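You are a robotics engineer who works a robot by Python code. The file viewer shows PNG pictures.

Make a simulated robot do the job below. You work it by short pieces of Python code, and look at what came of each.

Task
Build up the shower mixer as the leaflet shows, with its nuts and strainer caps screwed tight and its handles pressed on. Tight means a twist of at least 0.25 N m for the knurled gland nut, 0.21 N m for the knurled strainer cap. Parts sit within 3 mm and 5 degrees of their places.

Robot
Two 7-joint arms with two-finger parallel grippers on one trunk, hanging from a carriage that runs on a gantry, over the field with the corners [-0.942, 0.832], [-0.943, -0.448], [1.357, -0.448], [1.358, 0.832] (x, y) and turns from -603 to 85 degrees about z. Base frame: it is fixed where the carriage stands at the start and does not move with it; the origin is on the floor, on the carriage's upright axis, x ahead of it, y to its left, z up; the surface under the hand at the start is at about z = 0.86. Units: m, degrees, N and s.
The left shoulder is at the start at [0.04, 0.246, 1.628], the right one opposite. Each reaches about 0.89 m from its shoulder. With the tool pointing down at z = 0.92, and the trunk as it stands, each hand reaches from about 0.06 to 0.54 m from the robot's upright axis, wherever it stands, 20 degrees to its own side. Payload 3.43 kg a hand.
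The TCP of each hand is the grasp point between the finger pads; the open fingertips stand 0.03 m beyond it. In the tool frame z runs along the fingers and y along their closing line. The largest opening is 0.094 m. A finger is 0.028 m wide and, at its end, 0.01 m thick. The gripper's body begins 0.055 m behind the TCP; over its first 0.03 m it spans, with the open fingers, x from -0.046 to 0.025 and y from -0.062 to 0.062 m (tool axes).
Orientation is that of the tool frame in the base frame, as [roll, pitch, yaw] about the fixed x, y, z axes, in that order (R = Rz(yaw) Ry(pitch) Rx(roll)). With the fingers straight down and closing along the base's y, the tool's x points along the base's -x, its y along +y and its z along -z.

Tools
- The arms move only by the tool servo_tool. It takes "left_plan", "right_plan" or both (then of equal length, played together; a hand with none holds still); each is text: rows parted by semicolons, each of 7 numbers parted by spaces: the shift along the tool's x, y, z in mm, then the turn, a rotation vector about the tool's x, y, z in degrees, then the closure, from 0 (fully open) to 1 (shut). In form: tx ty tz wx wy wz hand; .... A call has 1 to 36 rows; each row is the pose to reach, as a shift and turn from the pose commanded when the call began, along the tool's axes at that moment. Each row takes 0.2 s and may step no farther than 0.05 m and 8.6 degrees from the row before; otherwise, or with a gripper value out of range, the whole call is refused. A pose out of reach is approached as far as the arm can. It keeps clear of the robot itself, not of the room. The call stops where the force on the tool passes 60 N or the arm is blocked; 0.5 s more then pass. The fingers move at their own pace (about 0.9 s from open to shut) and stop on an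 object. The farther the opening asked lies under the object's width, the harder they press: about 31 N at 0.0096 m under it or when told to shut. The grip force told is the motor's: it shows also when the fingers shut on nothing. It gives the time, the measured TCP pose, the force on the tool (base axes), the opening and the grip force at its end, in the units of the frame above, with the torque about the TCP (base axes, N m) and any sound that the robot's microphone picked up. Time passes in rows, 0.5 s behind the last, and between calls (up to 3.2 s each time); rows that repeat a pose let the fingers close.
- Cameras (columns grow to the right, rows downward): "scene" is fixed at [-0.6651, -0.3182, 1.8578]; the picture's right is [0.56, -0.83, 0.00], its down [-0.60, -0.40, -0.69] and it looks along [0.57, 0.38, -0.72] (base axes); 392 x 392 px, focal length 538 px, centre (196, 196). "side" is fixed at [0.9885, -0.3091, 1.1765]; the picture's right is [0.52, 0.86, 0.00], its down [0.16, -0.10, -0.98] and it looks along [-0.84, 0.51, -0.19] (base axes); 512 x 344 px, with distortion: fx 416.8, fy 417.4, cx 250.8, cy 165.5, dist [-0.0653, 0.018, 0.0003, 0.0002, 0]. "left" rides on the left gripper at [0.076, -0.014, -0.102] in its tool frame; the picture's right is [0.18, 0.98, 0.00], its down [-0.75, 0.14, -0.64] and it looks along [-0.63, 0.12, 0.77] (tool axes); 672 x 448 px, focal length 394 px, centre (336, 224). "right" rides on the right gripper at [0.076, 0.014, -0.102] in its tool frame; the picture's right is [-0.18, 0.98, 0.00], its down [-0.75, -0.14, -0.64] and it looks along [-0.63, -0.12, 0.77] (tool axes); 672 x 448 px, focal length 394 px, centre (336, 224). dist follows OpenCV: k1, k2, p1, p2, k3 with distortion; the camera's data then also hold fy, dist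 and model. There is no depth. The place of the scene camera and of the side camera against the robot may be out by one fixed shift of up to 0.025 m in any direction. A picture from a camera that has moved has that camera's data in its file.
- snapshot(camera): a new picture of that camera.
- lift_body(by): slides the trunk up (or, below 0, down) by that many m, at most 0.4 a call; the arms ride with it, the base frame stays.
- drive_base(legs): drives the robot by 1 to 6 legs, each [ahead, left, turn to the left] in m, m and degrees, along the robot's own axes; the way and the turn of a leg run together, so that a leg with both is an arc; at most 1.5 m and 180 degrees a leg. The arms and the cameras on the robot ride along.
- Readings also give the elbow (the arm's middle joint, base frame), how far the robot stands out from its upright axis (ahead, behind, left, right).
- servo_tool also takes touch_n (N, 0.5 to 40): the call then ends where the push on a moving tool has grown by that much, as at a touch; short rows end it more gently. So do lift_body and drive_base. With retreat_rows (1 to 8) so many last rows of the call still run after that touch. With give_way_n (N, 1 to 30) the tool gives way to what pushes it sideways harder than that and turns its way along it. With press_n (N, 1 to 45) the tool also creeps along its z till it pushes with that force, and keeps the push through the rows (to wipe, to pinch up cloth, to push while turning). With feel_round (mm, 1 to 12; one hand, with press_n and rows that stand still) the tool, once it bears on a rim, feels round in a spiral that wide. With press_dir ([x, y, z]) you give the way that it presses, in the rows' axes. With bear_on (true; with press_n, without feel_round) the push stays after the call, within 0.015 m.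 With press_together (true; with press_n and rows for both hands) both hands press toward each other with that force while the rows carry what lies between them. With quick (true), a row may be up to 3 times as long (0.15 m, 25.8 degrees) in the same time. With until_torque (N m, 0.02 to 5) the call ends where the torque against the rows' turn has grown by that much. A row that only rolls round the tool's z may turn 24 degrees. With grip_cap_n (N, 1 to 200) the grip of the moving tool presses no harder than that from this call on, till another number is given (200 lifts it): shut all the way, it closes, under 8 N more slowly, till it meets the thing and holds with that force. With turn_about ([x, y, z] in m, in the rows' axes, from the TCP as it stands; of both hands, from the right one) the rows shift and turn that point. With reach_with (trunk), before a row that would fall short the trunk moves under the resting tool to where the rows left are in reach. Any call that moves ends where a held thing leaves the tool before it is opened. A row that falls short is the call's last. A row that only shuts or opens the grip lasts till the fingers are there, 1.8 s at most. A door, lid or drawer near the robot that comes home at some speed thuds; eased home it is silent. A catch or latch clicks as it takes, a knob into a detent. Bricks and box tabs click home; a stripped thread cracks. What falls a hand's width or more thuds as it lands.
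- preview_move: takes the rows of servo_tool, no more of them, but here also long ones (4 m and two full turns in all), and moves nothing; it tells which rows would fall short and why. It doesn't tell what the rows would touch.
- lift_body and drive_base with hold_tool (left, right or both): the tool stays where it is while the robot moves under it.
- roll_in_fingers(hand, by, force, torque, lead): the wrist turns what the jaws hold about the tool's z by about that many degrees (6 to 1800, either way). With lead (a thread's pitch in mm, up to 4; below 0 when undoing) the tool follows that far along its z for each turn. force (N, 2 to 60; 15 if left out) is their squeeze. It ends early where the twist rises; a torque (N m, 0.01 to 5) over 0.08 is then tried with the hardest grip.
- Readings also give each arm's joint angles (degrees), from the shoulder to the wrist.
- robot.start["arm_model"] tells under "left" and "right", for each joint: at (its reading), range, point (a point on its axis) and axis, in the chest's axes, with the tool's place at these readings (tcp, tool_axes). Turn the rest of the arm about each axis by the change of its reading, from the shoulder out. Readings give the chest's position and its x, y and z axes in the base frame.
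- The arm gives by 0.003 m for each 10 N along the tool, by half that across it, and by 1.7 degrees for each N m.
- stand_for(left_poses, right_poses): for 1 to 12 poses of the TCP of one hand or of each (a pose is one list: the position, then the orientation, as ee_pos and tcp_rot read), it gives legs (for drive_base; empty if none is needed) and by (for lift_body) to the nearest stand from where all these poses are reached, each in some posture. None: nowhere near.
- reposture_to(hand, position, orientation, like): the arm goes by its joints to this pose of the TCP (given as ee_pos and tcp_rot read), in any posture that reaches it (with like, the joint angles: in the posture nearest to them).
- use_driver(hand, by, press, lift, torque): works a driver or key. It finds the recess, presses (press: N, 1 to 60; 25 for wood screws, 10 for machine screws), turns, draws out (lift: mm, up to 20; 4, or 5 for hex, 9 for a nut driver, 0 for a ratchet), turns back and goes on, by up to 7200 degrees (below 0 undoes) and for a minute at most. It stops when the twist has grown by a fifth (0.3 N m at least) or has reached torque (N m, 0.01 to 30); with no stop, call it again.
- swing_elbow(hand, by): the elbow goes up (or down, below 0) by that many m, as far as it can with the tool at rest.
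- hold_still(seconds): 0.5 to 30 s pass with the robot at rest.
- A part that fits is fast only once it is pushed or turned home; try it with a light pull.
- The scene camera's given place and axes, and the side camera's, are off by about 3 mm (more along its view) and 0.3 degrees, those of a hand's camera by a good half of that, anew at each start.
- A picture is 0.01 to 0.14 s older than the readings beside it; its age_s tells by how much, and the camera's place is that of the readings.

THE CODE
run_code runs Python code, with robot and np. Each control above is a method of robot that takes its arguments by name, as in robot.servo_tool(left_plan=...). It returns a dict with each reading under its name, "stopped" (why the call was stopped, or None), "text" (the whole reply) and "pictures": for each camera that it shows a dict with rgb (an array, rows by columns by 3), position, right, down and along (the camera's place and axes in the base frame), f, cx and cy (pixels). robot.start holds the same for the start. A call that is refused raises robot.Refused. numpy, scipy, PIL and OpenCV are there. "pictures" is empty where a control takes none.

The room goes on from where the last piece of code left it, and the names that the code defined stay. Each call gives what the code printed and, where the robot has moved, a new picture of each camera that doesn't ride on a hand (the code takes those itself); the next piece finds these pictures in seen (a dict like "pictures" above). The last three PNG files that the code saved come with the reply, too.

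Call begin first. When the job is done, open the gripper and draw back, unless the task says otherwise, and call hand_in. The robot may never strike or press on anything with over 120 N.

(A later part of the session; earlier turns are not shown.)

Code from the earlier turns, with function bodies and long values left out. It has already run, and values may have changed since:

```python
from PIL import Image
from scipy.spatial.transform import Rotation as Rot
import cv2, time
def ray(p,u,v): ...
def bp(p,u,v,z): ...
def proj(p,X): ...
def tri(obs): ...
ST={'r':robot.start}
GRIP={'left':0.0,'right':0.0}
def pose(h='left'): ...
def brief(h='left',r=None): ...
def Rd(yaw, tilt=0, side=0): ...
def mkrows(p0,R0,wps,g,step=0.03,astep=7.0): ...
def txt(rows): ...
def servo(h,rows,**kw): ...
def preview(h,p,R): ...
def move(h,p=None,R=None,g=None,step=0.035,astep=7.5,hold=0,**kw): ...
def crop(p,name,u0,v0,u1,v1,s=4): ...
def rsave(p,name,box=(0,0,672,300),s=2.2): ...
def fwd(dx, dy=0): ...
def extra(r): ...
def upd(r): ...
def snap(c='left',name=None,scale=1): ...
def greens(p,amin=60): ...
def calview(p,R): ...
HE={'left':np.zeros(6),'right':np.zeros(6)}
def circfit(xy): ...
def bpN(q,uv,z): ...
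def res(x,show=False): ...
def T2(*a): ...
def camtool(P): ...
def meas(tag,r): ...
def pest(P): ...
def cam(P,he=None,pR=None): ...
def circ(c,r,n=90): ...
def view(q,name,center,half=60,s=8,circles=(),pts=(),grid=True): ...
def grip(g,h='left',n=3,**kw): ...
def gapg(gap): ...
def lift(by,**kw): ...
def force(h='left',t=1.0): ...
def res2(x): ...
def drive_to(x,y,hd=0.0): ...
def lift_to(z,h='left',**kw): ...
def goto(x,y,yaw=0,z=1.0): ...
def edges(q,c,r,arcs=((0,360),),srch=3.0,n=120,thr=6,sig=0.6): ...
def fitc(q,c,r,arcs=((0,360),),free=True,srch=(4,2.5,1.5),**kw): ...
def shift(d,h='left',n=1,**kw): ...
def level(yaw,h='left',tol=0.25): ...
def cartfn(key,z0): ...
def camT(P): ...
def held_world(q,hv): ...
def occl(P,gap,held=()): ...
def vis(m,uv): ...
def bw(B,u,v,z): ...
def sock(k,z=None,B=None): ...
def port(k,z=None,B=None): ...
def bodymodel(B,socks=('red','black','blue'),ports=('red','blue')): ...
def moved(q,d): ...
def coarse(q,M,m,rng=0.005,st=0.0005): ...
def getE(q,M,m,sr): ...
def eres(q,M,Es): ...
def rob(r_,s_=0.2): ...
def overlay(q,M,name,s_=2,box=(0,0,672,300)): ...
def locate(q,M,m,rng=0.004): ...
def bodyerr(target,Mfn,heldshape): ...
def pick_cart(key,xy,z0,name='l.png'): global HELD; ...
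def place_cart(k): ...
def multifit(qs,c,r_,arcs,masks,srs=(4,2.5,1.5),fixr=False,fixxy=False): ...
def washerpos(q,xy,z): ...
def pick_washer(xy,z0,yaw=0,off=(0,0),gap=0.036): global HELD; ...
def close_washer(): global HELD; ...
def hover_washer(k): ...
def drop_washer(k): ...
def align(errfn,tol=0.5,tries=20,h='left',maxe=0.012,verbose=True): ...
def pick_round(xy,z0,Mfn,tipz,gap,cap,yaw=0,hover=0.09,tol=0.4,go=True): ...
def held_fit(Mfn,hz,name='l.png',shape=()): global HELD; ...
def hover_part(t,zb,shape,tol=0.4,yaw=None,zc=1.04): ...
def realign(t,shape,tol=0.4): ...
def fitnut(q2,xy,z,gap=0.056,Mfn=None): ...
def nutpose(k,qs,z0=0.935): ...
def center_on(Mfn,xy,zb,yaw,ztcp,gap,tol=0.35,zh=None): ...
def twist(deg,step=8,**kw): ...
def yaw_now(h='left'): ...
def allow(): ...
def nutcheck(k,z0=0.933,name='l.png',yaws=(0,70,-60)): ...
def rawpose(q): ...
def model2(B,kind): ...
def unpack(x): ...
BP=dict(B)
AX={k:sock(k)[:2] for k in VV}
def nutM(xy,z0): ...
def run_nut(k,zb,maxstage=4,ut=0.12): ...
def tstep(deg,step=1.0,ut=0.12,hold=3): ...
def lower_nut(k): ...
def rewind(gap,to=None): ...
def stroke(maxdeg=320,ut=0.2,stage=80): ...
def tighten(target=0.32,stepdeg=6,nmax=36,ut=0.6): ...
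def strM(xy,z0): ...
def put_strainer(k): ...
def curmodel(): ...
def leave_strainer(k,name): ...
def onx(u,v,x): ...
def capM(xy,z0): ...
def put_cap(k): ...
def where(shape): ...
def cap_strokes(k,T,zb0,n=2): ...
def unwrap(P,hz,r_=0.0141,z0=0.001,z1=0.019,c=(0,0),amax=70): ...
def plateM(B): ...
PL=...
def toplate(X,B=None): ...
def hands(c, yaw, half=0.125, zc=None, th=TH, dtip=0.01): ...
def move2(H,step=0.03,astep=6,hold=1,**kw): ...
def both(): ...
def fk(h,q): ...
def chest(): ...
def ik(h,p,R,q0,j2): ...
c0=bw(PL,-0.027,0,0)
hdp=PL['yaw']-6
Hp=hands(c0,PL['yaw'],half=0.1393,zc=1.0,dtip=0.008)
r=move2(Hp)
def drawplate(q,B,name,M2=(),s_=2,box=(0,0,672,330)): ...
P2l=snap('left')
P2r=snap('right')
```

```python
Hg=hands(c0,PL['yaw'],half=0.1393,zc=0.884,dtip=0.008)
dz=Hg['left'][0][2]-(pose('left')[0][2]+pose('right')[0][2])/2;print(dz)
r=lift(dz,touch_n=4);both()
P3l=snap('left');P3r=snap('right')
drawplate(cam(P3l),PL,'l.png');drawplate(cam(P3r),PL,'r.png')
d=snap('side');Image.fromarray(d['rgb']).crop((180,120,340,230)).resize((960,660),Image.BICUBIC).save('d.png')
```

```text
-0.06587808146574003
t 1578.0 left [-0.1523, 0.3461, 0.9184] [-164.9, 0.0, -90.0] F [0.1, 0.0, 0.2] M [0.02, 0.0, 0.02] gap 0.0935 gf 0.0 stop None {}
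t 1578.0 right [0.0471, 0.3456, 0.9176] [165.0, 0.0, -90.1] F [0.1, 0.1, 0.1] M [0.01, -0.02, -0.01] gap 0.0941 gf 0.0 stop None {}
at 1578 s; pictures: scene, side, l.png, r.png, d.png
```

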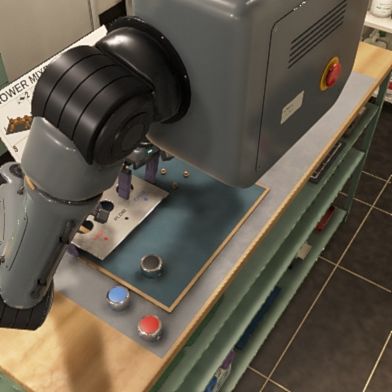

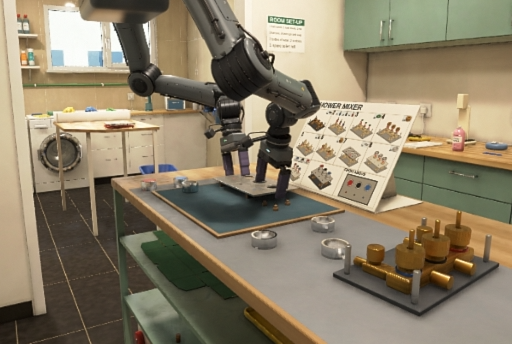

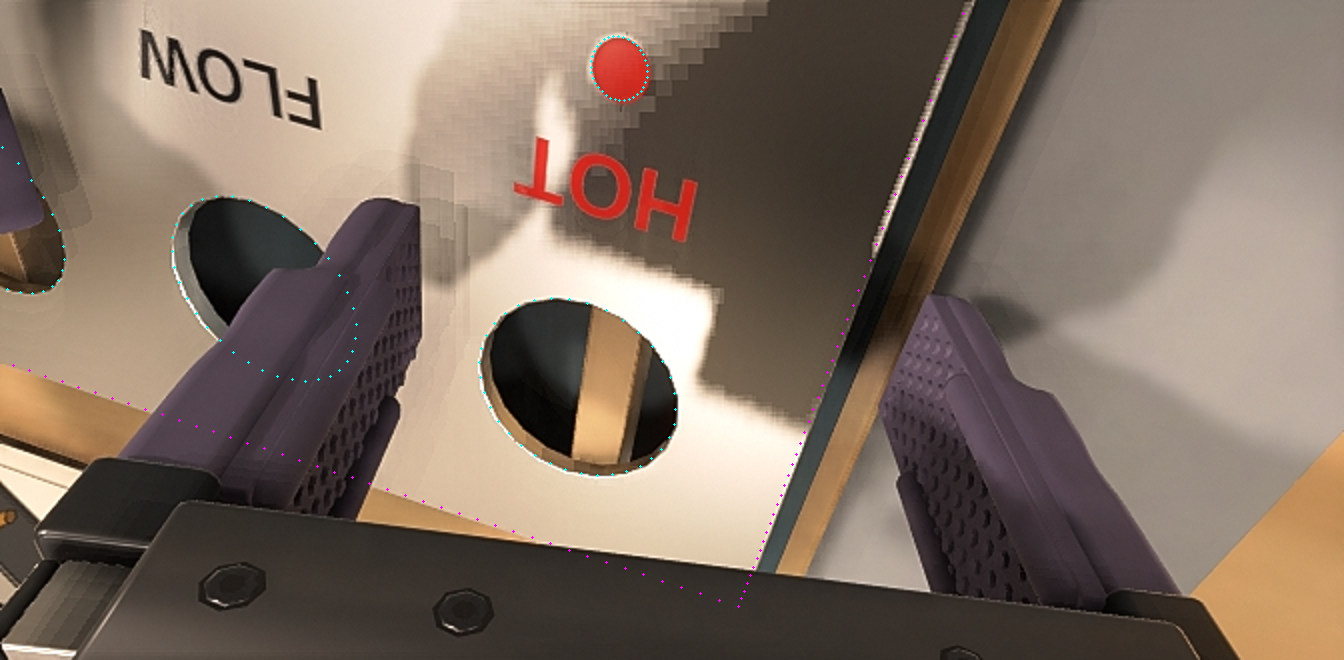

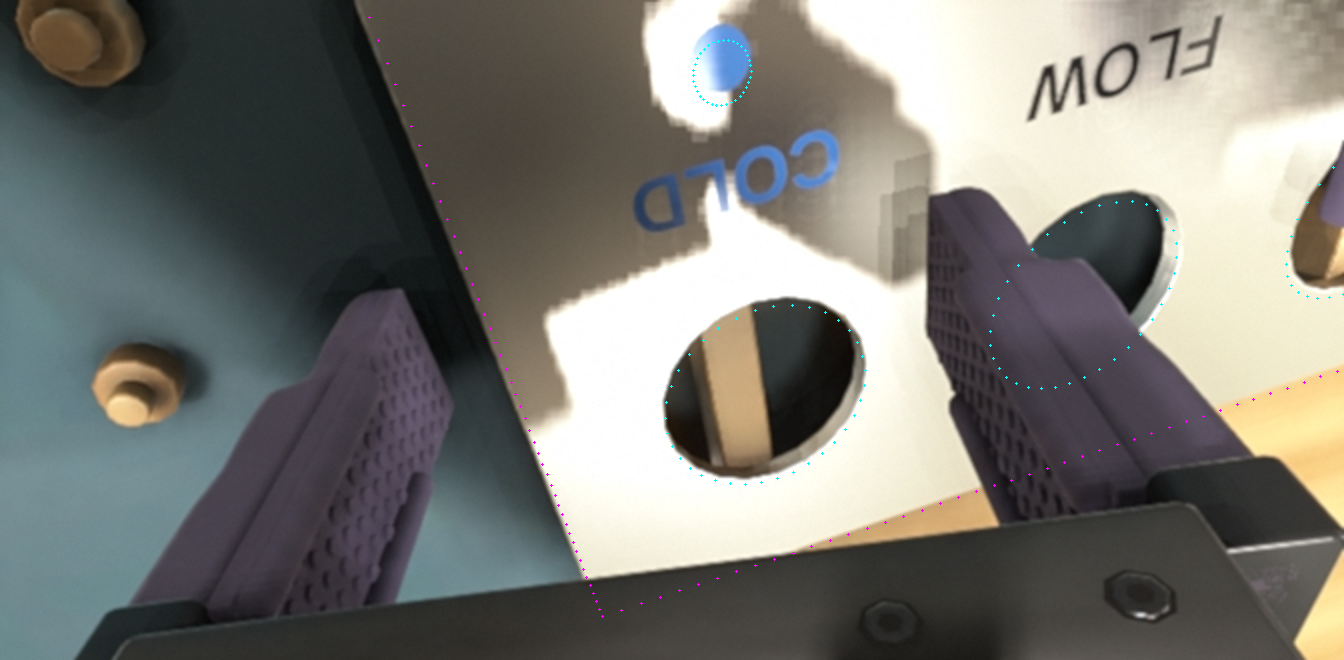

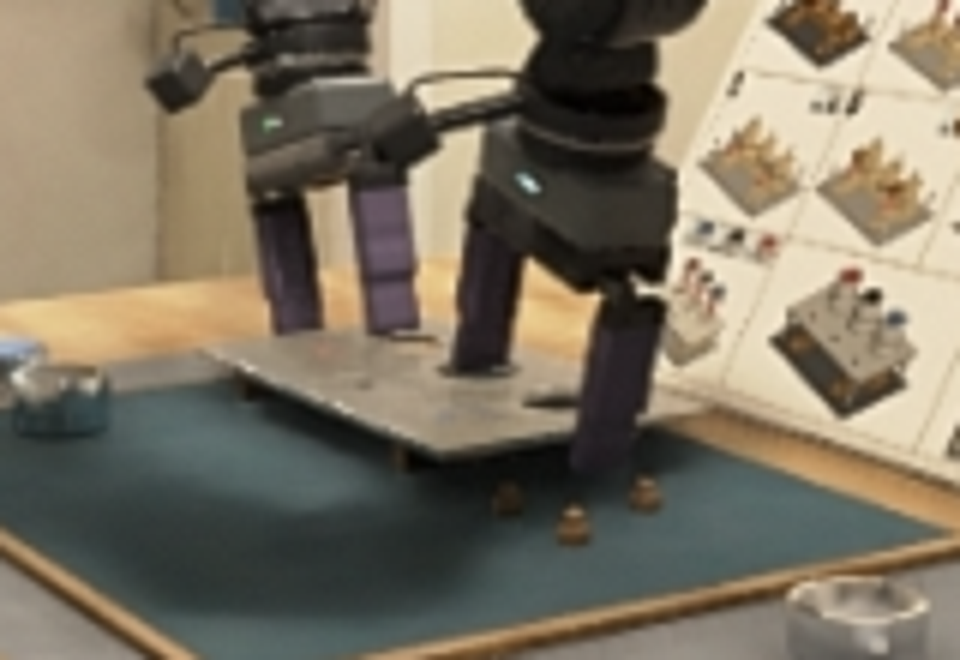

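```python
def shift2(dl,dr,n=3,k=1,**kw):
    plans={}
    for h,d in(('left',dl),('right',dr)):
        p,R=pose(h);t=R.T@np.array(d,float)*1000
        rows=[list(t*(i+1)/k)+[0,0,0,GRIP[h]] for i in range(k)];plans[h+'_plan']=txt(rows+[rows[-1]]*n)
    return upd(robot.servo_tool(**plans,**kw))
def axis2():
    a=pose('left')[0]-pose('right')[0];a[2]=0;return a/np.linalg.norm(a)
def sq():
    r=ST['r'];a=axis2();fl=np.array(r['left_wrist_force']);fr=np.array(r['right_wrist_force'])
    print('t',r['time'],'span %.4f'%np.linalg.norm((pose('left')[0]-pose('right')[0])[:2]),'z',pose('left')[0][2],pose('right')[0][2],'FL',fl,'FR',fr,'ML',r['left_moment'],'MR',r['right_moment'],'gaps',r['left_finger_gap'],r['right_finger_gap'],r['stopped'])
    return (fl@a-fr@a)/2
print(GRIP)
a=np.array([-1.,0,0])
shift2(-a*0.012,a*0.012,k=4);print(sq())
for i in range(8):
    shift2(-a*0.001,a*0.001,k=1);f=sq()
    if abs(f)>8: break
both()
P4l=snap('left');P4r=snap('right')
drawplate(cam(P4l),PL,'l.png');drawplate(cam(P4r),PL,'r.png')
```

```text
{'left': 0.0, 'right': 0.0}
t 1579.4 span 0.1733 z 0.9177 0.9165 FL [ 0.5  0.1 -0.4] FR [-0.5  0.   1.1] ML [-0.01, 0.0, -0.02] MR [0.02, -0.02, 0.0] gaps 0.0935 0.0941 None
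-0.4997031637813707
t 1580.3 span 0.1719 z 0.9178 0.9162 FL [-0.2 -0.2 -0.4] FR [ 0.3  0.1 -0.6] ML [0.02, 0.05, 0.02] MR [0.02, 0.0, 0.01] gaps 0.0939 0.0941 None
t 1581.2 span 0.1703 z 0.9177 0.9175 FL [-2.3  0.1 -0.1] FR [ 1.4 -0.5 -0.9] ML [0.02, 0.06, 0.0] MR [0.01, -0.04, 0.04] gaps 0.0938 0.0941 None
t 1582.1 span 0.1700 z 0.9176 0.9174 FL [-3.3  0.2  0. ] FR [ 3.4 -1.   0.8] ML [0.01, 0.15, 0.0] MR [0.0, -0.12, 0.04] gaps 0.0939 0.0941 None
t 1583.0 span 0.1697 z 0.9167 0.9172 FL [-5.7  0.2  0.9] FR [5.4 0.1 0.1] ML [-0.06, 0.18, 0.0] MR [-0.02, -0.19, 0.02] gaps 0.0939 0.0941 None
t 1583.9 span 0.1693 z 0.9165 0.9171 FL [-7.  -0.3  2.4] FR [ 6.2 -0.9  0.8] ML [-0.01, 0.3, 0.0] MR [-0.02, -0.3, 0.01] gaps 0.0939 0.0941 None
t 1584.8 span 0.1699 z 0.916 0.9175 FL [-8.6  0.6 -0.3] FR [ 8.7 -0.1 -1.6] ML [-0.02, 0.28, -0.06] MR [0.02, -0.27, 0.02] gaps 0.0939 0.0941 None
t 1584.8 left [-0.1368, 0.3456, 0.916] [-165.7, 0.0, -90.1] F [-8.6, 0.6, -0.3] M [-0.02, 0.28, -0.06] gap 0.0939 gf 1.2 stop None {}
t 1584.8 right [0.0331, 0.3456, 0.9175] [165.8, 0.0, -90.2] F [8.7, -0.1, -1.6] M [0.02, -0.27, 0.02] gap 0.0941 gf 0.1 stop None {}
at 1585 s; pictures: scene, side, l.png, r.png
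```

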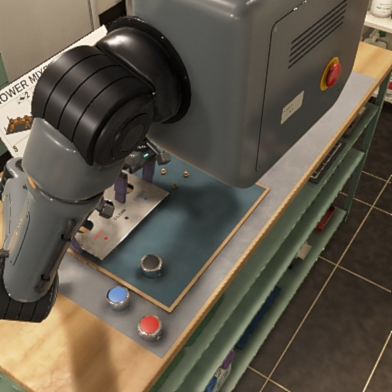

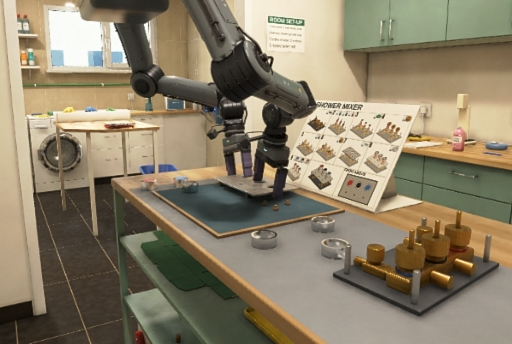

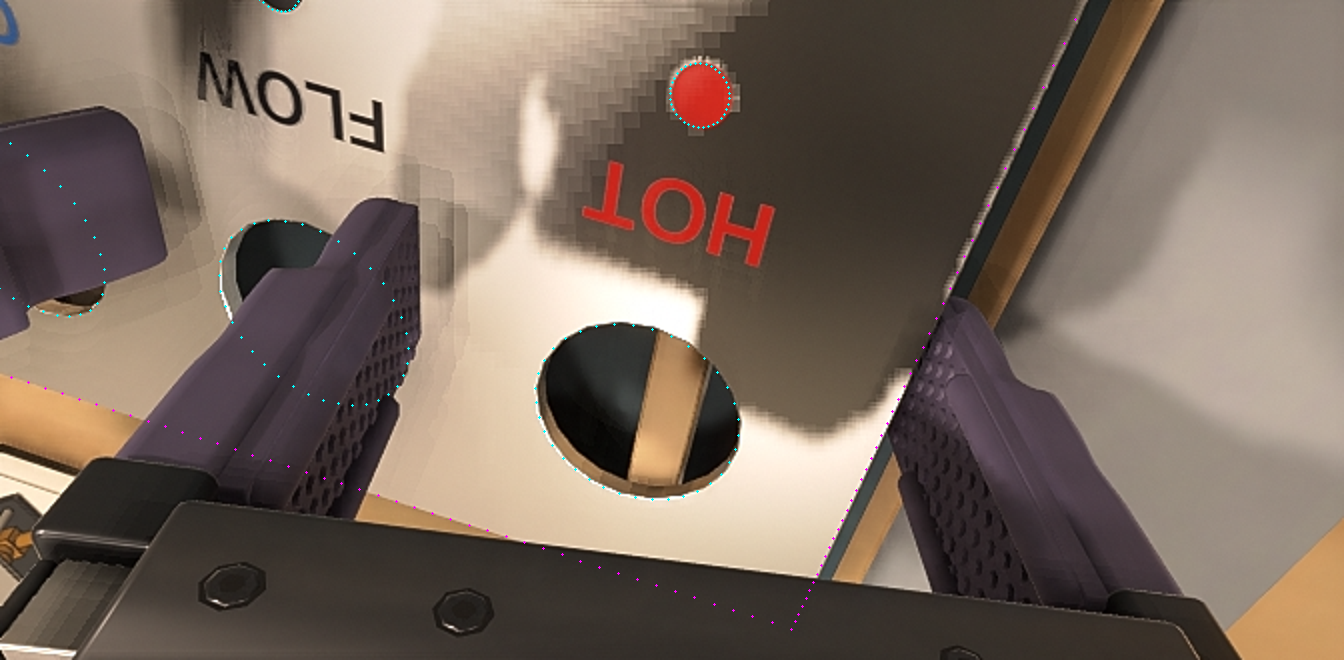

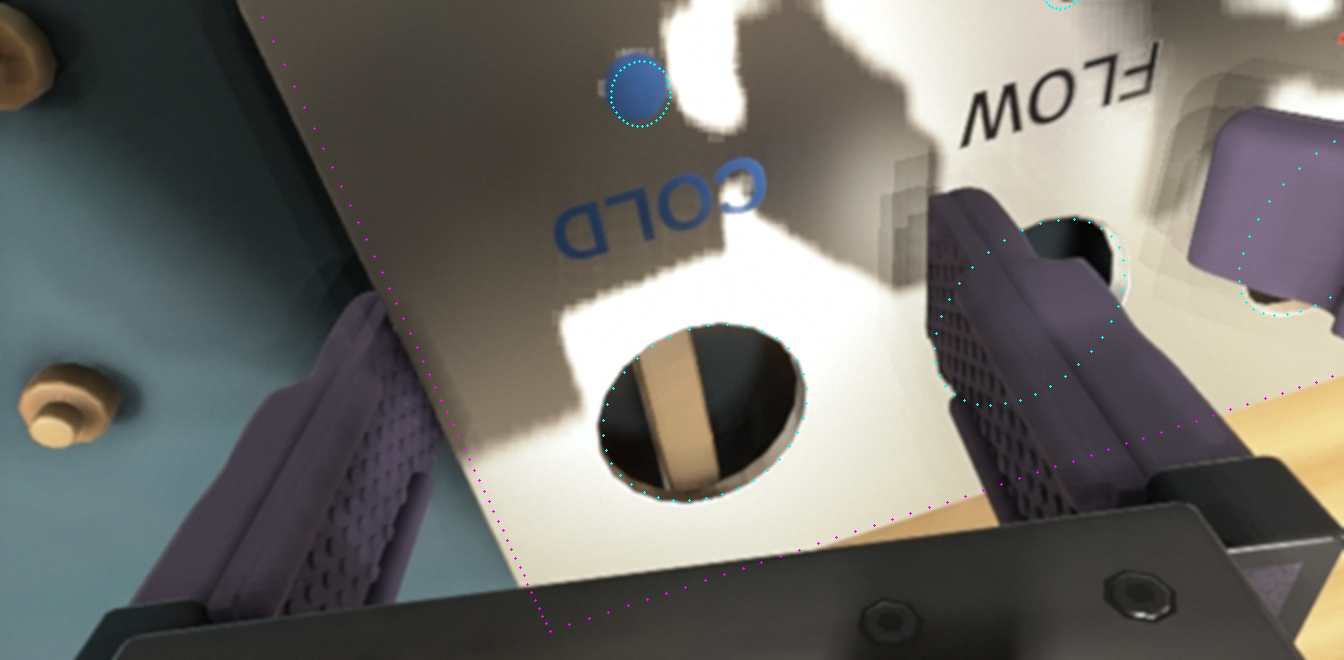

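```python
for i in range(5):
    shift2(-a*0.001,a*0.001,k=1);f=sq()
    if abs(f)>13: break
force();sq()
r=lift(0.010);sq()
force();sq()
P5l=snap('left');P5r=snap('right')
B=dict(PL);B['z']+=0.010
drawplate(cam(P5l),B,'l.png');drawplate(cam(P5r),B,'r.png')
d=snap('side');Image.fromarray(d['rgb']).crop((180,120,340,230)).resize((960,660),Image.BICUBIC).save('d.png')
```

```text
t 1585.7 span 0.1697 z 0.9158 0.9174 FL [-10.9  -0.6  -0.5] FR [10.5  1.1 -0.3] ML [-0.01, 0.35, -0.05] MR [0.0, -0.32, 0.03] gaps 0.0939 0.0941 None
t 1586.6 span 0.1695 z 0.9161 0.9173 FL [-12.4  -0.6  -0.7] FR [11.6  1.6 -1.3] ML [0.02, 0.34, -0.05] MR [0.03, -0.32, 0.01] gaps 0.0939 0.0941 None
t 1587.5 span 0.1689 z 0.916 0.9166 FL [-15.1  -0.6  -0.7] FR [14.9  0.9 -0.4] ML [-0.01, 0.42, -0.09] MR [0.03, -0.44, 0.0] gaps 0.0939 0.0942 None
t 1588.5 span 0.1688 z 0.916 0.9166 FL [-13.3  -0.1  -1.3] FR [13.7  1.2 -1.4] ML [0.01, 0.42, -0.05] MR [0.1, -0.43, 0.0] gaps 0.0939 0.0942 None
t 1589.4 span 0.1674 z 0.9272 0.9268 FL [-15.3   0.2  -0.5] FR [14.2 -0.8 -0.4] ML [-0.01, 0.41, -0.04] MR [-0.03, -0.42, 0.04] gaps 0.0939 0.0942 None
t 1590.4 span 0.1674 z 0.9272 0.9268 FL [-14.6   0.6  -0.8] FR [14.2 -0.2 -1. ] ML [-0.02, 0.4, -0.02] MR [0.0, -0.41, 0.04] gaps 0.0939 0.0942 None
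at 1590 s; pictures: scene, side, l.png, r.png, d.png
```

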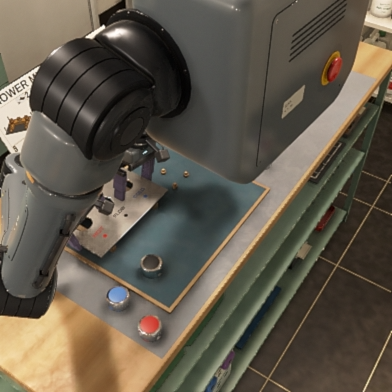

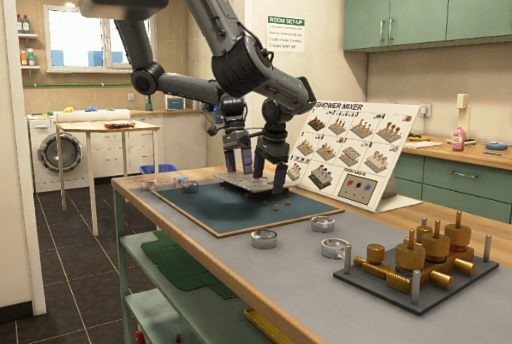

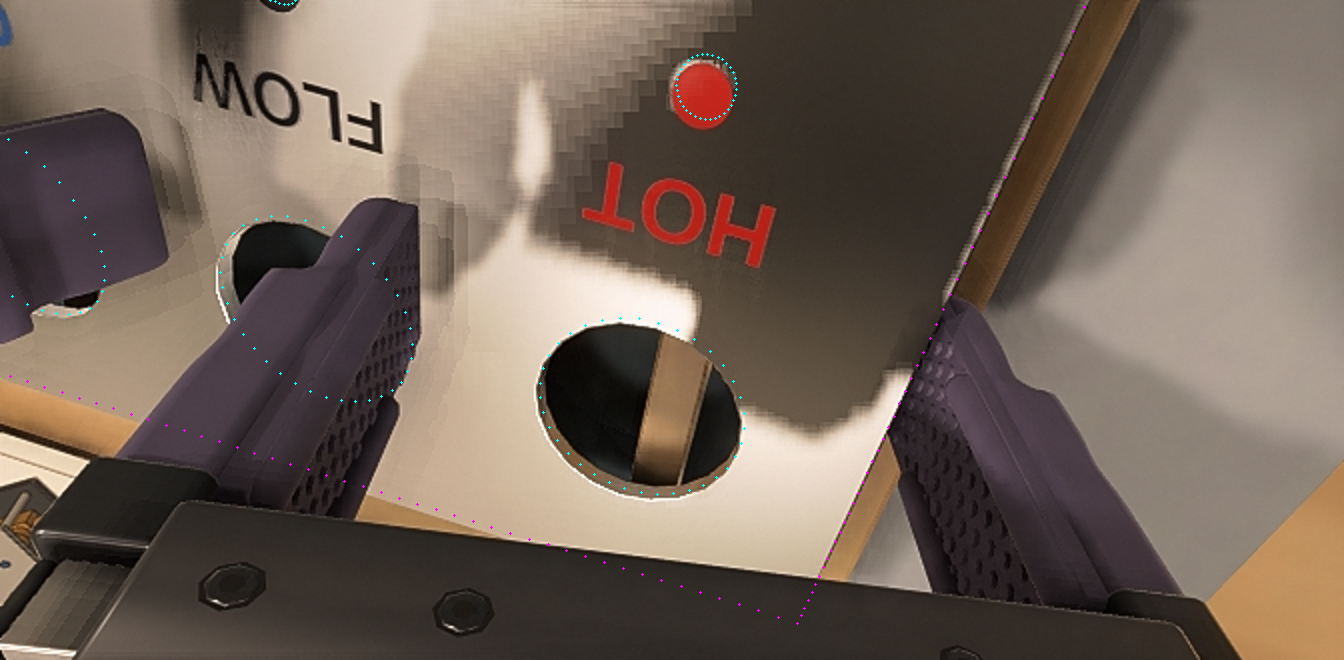

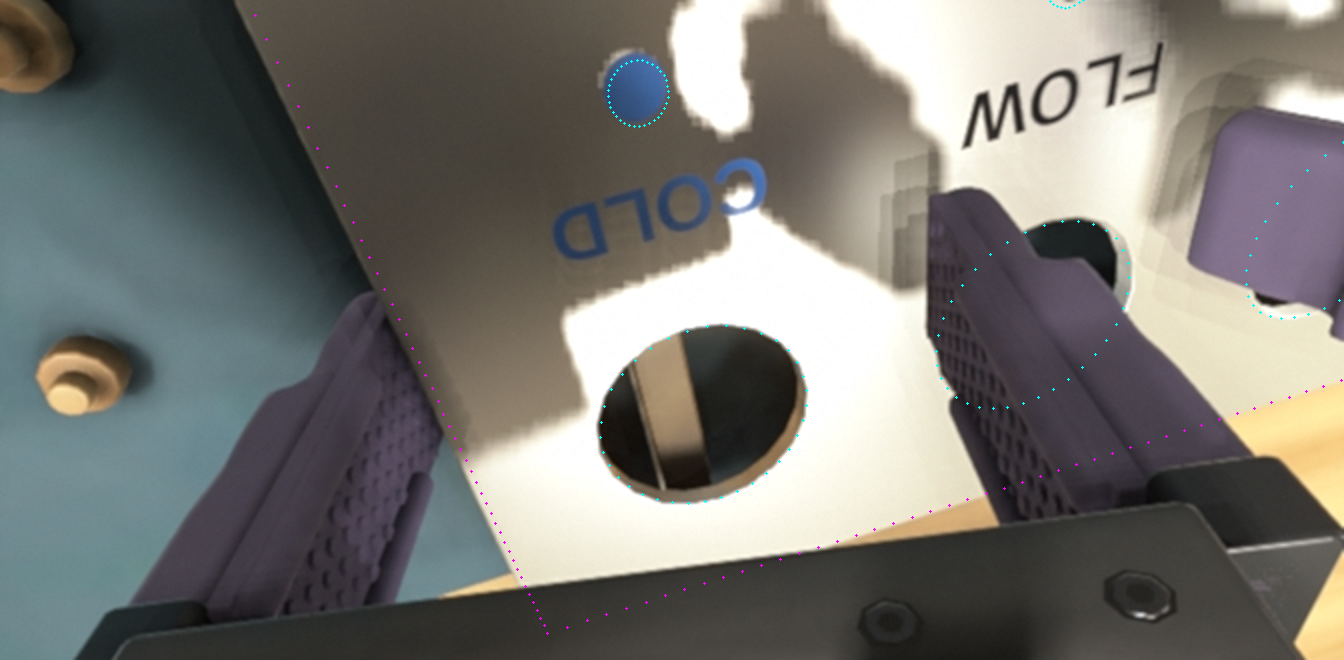

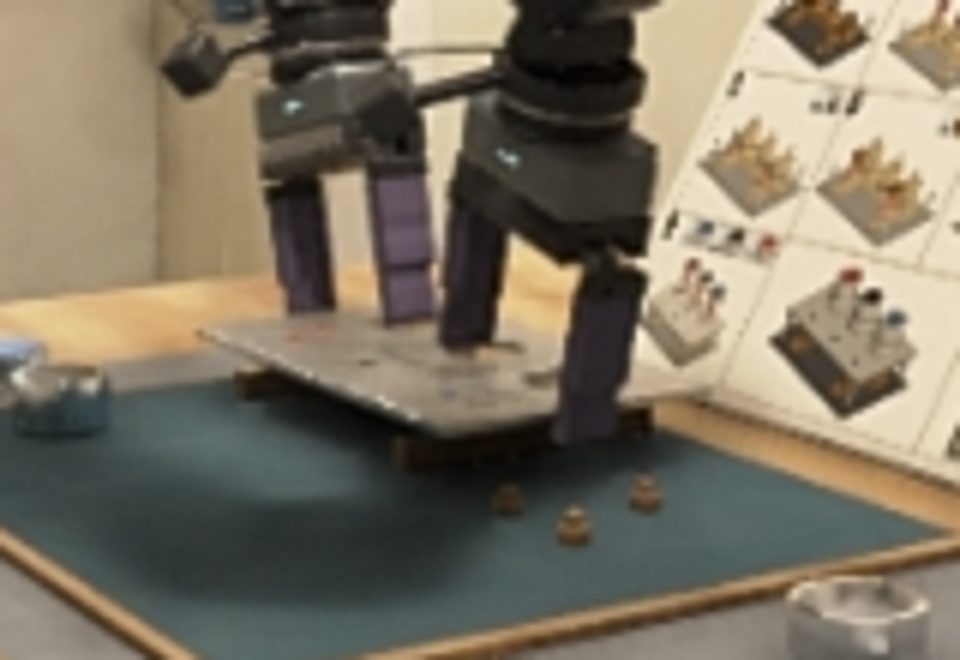

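```python
r=lift(0.10);sq();print(r['trunk travel left (down, up)'])
force();sq()
P6l=snap('left');P6r=snap('right')
B=dict(PL);B['z']+=0.110
drawplate(cam(P6l),B,'l.png');drawplate(cam(P6r),B,'r.png')
d=snap('side');Image.fromarray(d['rgb']).crop((180,80,340,230)).resize((960,900),Image.BICUBIC).save('d.png')
```

```text
t 1592.2 span 0.1696 z 1.0272 1.0253 FL [-14.7  -0.3  -0.4] FR [13.9 -0.1 -1. ] ML [-0.04, 0.45, -0.07] MR [0.03, -0.41, 0.04] gaps 0.0939 0.0942 None
[-0.762, 0.019]
t 1593.3 span 0.1696 z 1.0274 1.0256 FL [-13.4   0.5   0.1] FR [13.8 -0.2 -0.9] ML [-0.02, 0.43, -0.05] MR [0.04, -0.4, 0.0] gaps 0.0939 0.0942 None
at 1593 s; pictures: scene, side, l.png, r.png, d.png
```

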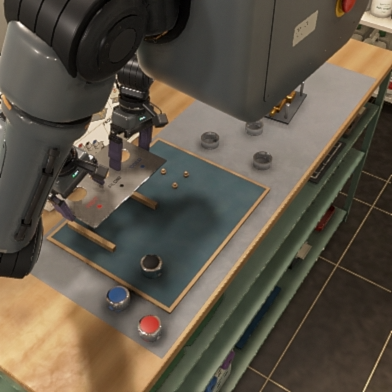

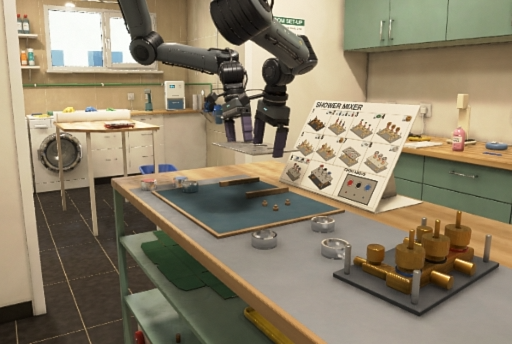

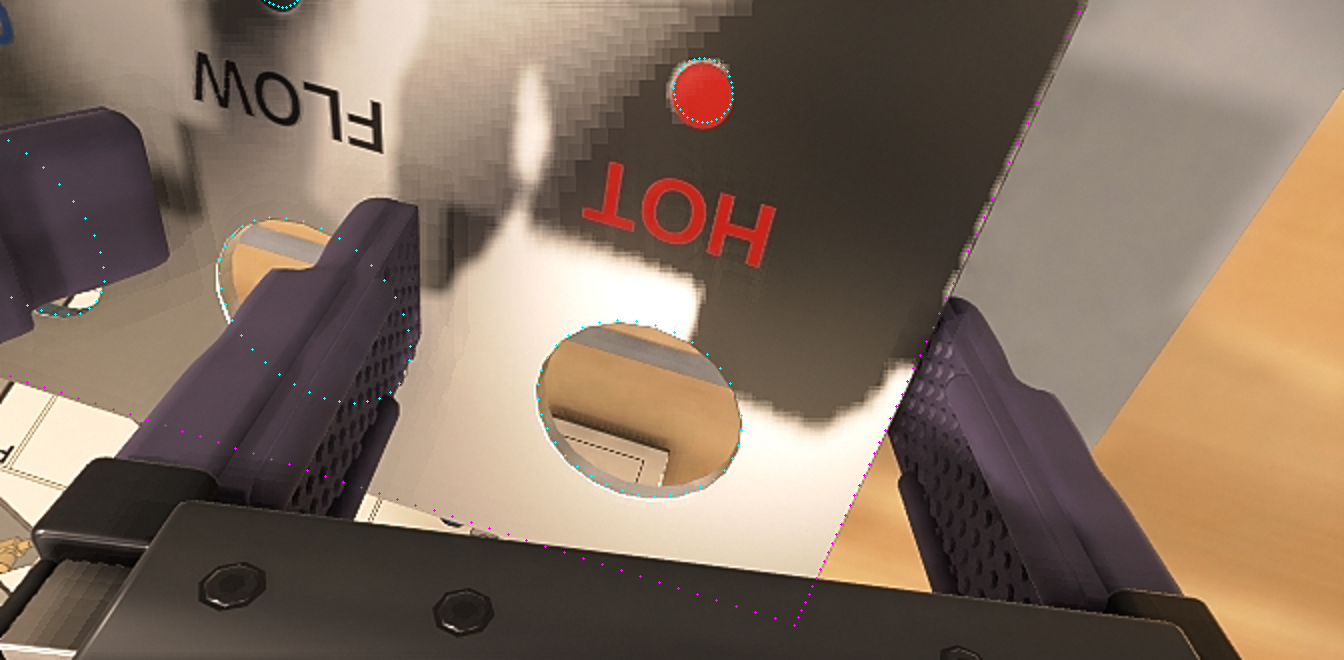

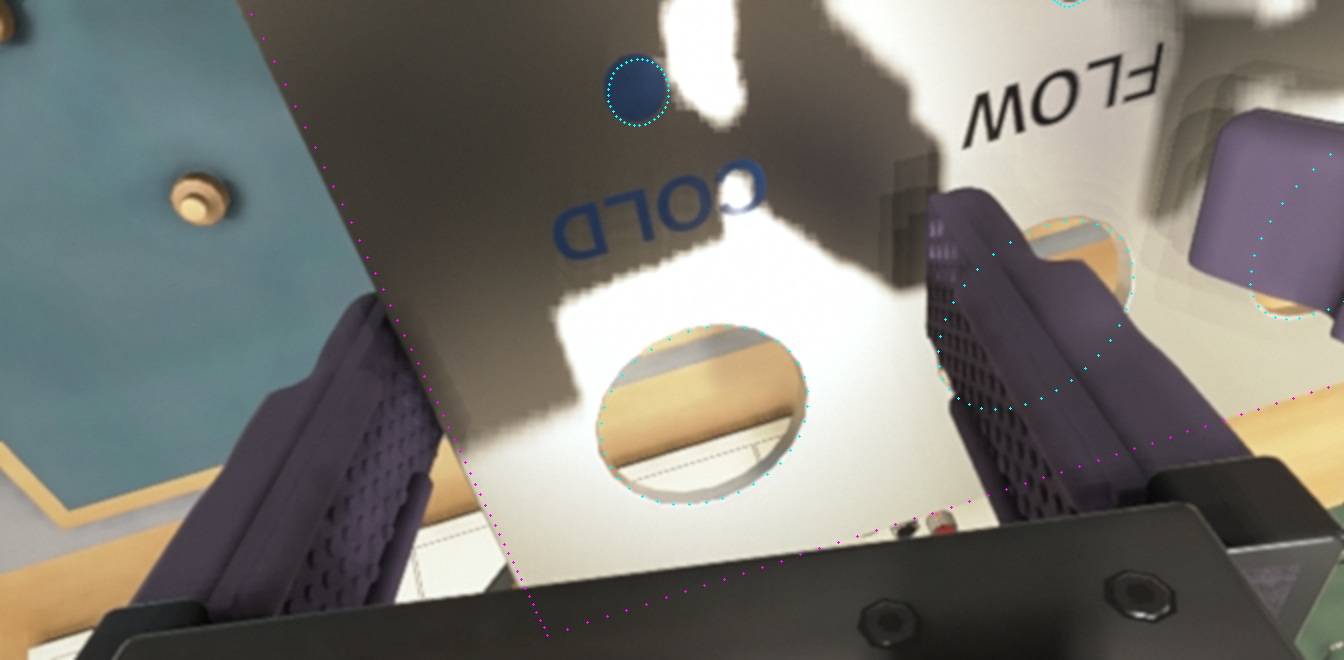

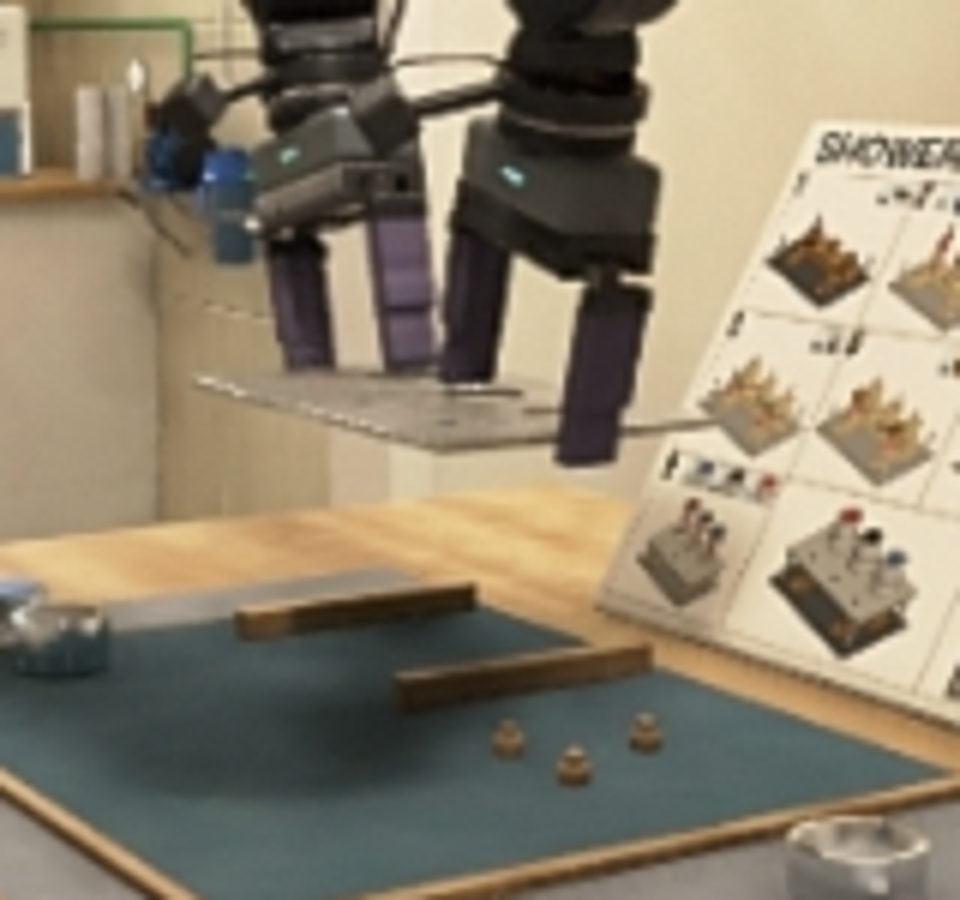

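```python
def mid2():
    pl,Rl=pose('left');pr,Rr=pose('right');a=axis2()
    yaws=[np.degrees(np.arctan2(-R[1,0],-R[0,0])) for R in(Rl,Rr)]
    return (pl+pr)/2,np.degrees(np.arctan2(-a[0],a[1])),yaws
print(mid2(),ST['r']['robot x, y, heading'])
r=upd(robot.drive_base(legs=[[0,0,-42.0]]));sq()
f=sq()
if abs(f)>9:
    hd=ST['r']['robot x, y, heading'][2]
    r=upd(robot.drive_base(legs=[[0,0,float(2.0-hd)]]));sq()
print(mid2(),ST['r']['robot x, y, heading'])
P7l=snap('left','l.png');snap('side','d.png',2)
```

```text
(array([-0.0526,  0.3469,  1.0265]), np.float64(89.8648686950992), [np.float64(89.9), np.float64(89.7)]) [-0.0886, -0.0102, 85.8]
t 1602.0 span 0.1698 z 1.0256 1.0265 FL [-10.8   9.4  -0.5] FR [ 9.8 -9.3 -0.3] ML [0.3, 0.34, -0.02] MR [-0.24, -0.36, 0.02] gaps 0.0939 0.0942 None
t 1602.0 span 0.1698 z 1.0256 1.0265 FL [-10.8   9.4  -0.5] FR [ 9.8 -9.3 -0.3] ML [0.3, 0.34, -0.02] MR [-0.24, -0.36, 0.02] gaps 0.0939 0.0942 None
t 1611.1 span 0.1696 z 1.0269 1.0263 FL [-2.  13.6 -0.6] FR [  2.4 -13.9  -0.4] ML [0.4, 0.09, -0.06] MR [-0.41, -0.08, -0.02] gaps 0.0939 0.0942 None
(array([ 0.2676, -0.0081,  1.0266]), np.float64(5.277000830652603), [np.float64(6.300000000000022), np.float64(6.000000000000016)]) [-0.0885, -0.0066, 1.9]
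at 1611 s; pictures: scene, side, l.png, d.png
```

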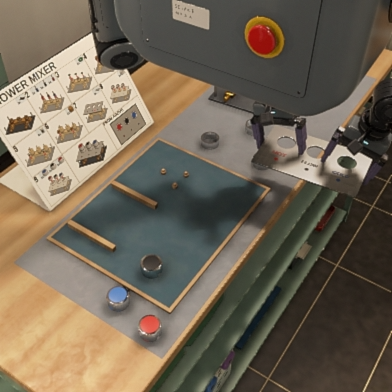

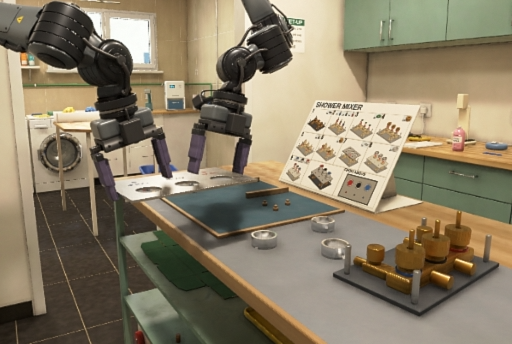

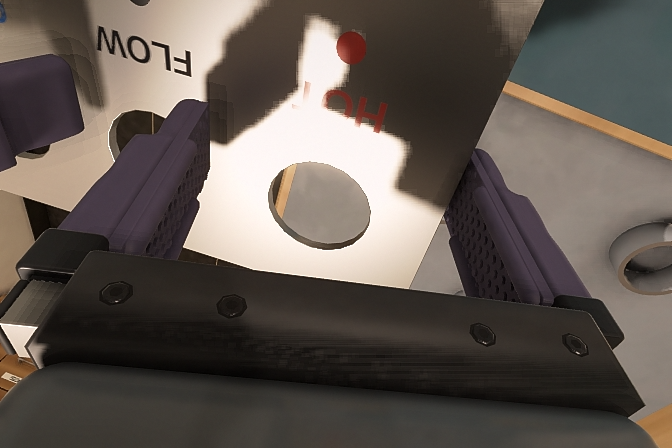

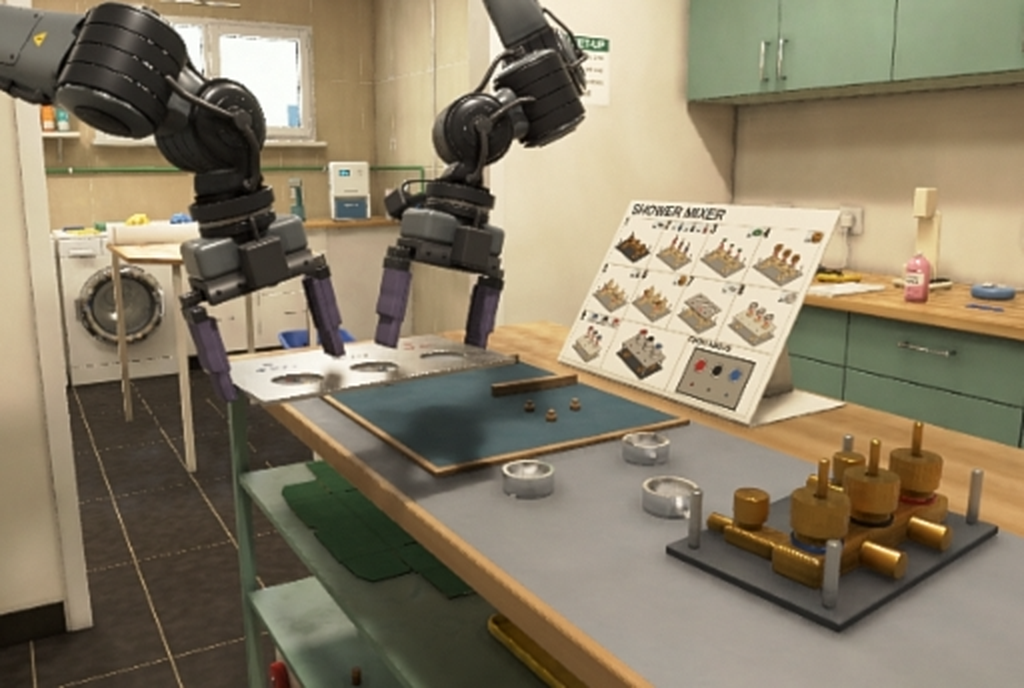

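```python
tm=bw(BP,-0.0267,0,0);m,_,_=mid2();bx,by,hd=ST['r']['robot x, y, heading']
r=drive_to(bx+tm[0]-m[0],by+tm[1]-m[1],hd);sq()
print(mid2(),tm,ST['r']['robot x, y, heading'],r['left_elbow'],r['right_elbow'])
P8l=snap('left');P8r=snap('right');snap('side','d.png',2)
overlay(cam(P8l),curmodel(),'l.png',2,(0,0,672,330));overlay(cam(P8r),curmodel(),'r.png',2,(0,0,672,330))
```

```text
t 1626.7 span 0.1688 z 1.0274 1.0257 FL [-1.5 13.9 -1. ] FR [  1.6 -14.9  -1.4] ML [0.41, 0.07, -0.06] MR [-0.42, -0.05, 0.03] gaps 0.0939 0.0942 None
(array([0.5758, 0.2999, 1.0266]), np.float64(5.028532744327002), [np.float64(5.499999999999996), np.float64(5.300000000000009)]) [0.5709 0.298  0.    ] [0.2188, 0.3042, 1.3] [0.3551, 0.6565, 1.3035] [0.3772, -0.0542, 1.3077]
at 1627 s; pictures: scene, side, d.png, l.png, r.png
```

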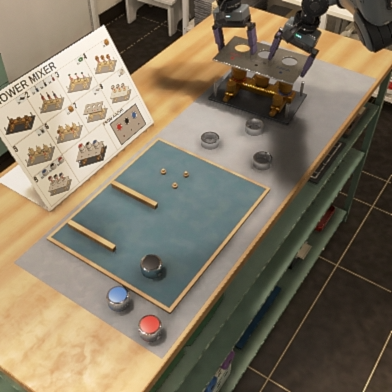

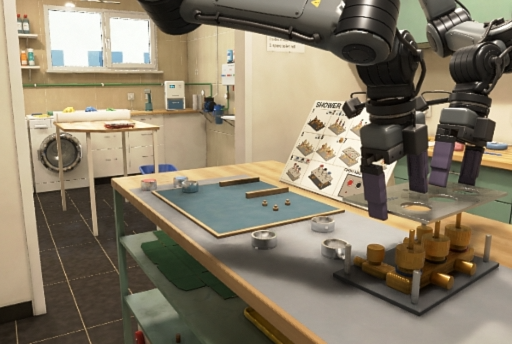

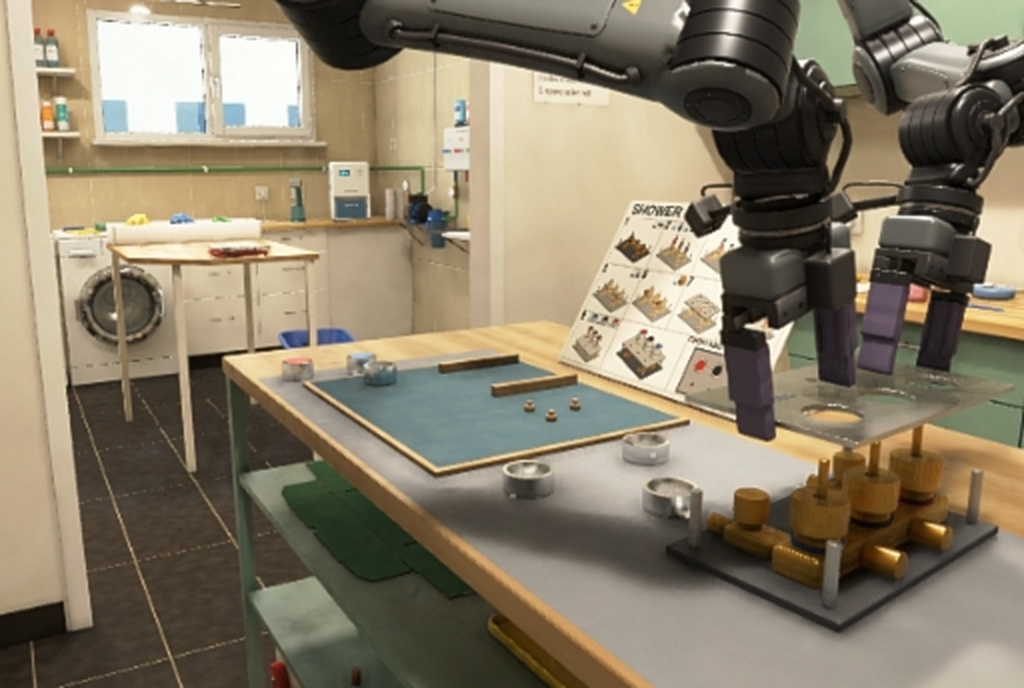

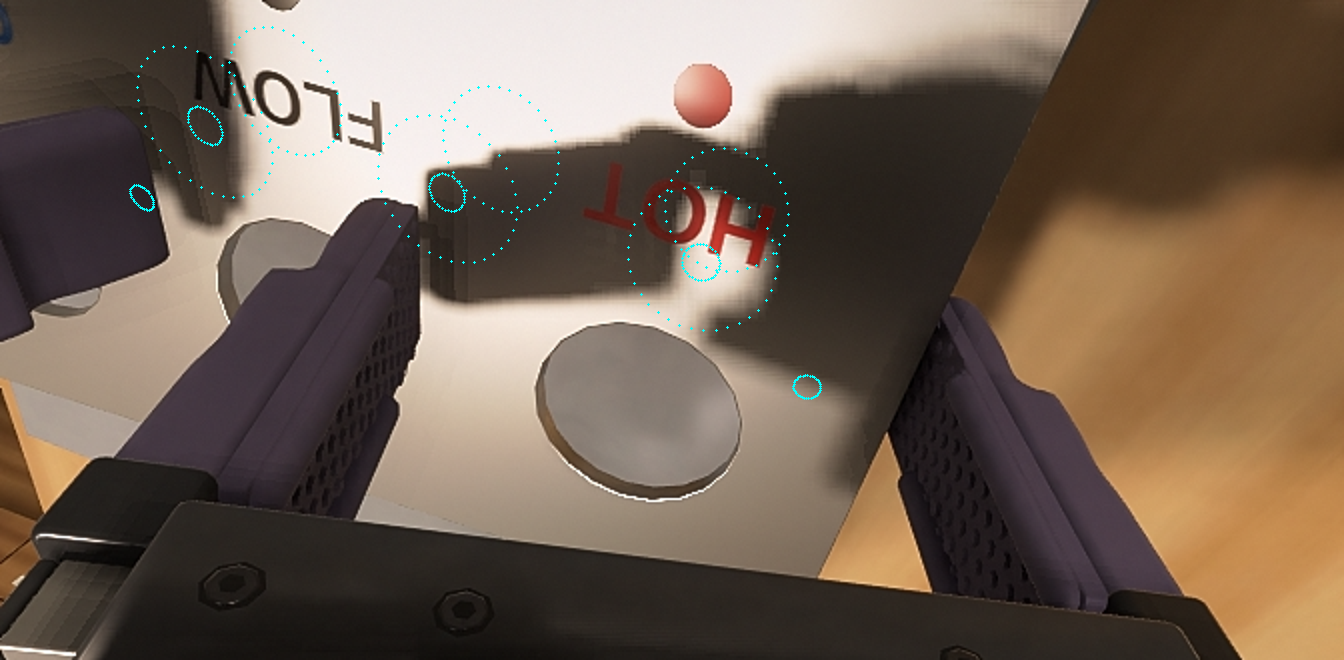

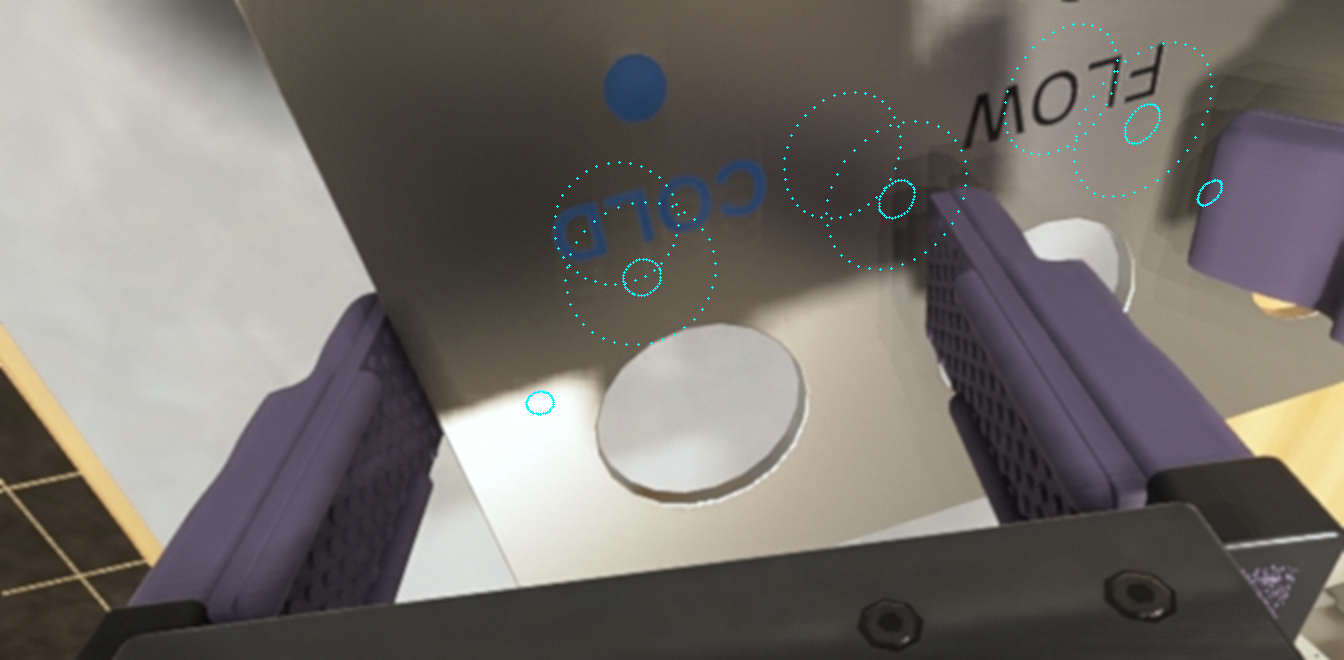

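```python
TPL={}
for h,Ps in(('left',(P4l,P5l,P6l)),('right',(P4r,P5r,P6r))):
    acc=[]
    for P,dz in zip(Ps,(0,0.010,0.110)):
        p,R=pest(P);hole=bw(PL,0,(1 if h=='left' else -1)*PL['pitch'],PL['z']+dz);acc.append(R.T@(hole-p))
    TPL[h]=np.mean(acc,0);print(h,np.round(np.array(acc)*1000,1))
def plate_err(Pl=None,Pr=None):
    Pl=Pl or snap('left');Pr=Pr or snap('right');E=[]
    for h,P,k in(('left',Pl,'red'),('right',Pr,'blue')):
        p,R=pest(P);X=p+R@TPL[h];E.append(np.r_[np.array(AX[k])[:2]-X[:2],X[2]])
    return E
def rigid2(d,dyaw=0,k=2,n=2):
    m=(pose('left')[0]+pose('right')[0])/2;Rz=Rot.from_euler('z',dyaw,degrees=True).as_matrix();plans={}
    for h in('left','right'):
        p,R=pose(h);t=R.T@(m+Rz@(p-m)+np.array(d,float)-p)*1000;rv=R.T@np.array([0,0,dyaw])
        rows=[list(t*(i+1)/k)+list(rv*(i+1)/k)+[0] for i in range(k)];plans[h+'_plan']=txt(rows+[rows[-1]]*n)
    return upd(robot.servo_tool(**plans))
def corr(E):
    d=(E[0][:2]+E[1][:2])/2;u=np.array([np.cos(np.radians(BP['yaw'])),np.sin(np.radians(BP['yaw']))])
    return d,float(np.degrees(-((E[0][:2]-E[1][:2])@u)/(2*BP['pitch'])))
E=plate_err(P8l,P8r);print(np.round(np.array(E)*1000,1));d,dy=corr(E);print(d,dy)
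rigid2([d[0],d[1],0],dy,k=4);f=sq()
E=plate_err();print(np.round(np.array(E)*1000,1),corr(E))
```

```text
left [[-26.2  -2.8  29.6]
 [-24.8  -1.9  30.1]
 [-25.5  -2.4  30. ]]
right [[-26.8   2.7  30.3]
 [-26.3   2.5  28.9]
 [-25.9   2.7  27.9]]
[[ -5.4  -1.7 998.9]
 [ -2.9   0.  997.9]]
[-0.0041 -0.0008] 1.0228887651278344
t 1628.0 span 0.1689 z 1.0279 1.0258 FL [-1.9 13.6 -0.5] FR [  1.4 -14.2  -1.9] ML [0.41, 0.03, -0.1] MR [-0.41, -0.03, -0.01] gaps 0.0939 0.0942 None
[[  0.6  -0.1 999.3]
 [  0.1   0.5 998.3]] (array([0.0004, 0.0002]), -0.19018715835690836)
at 1628 s; pictures: scene, side
```

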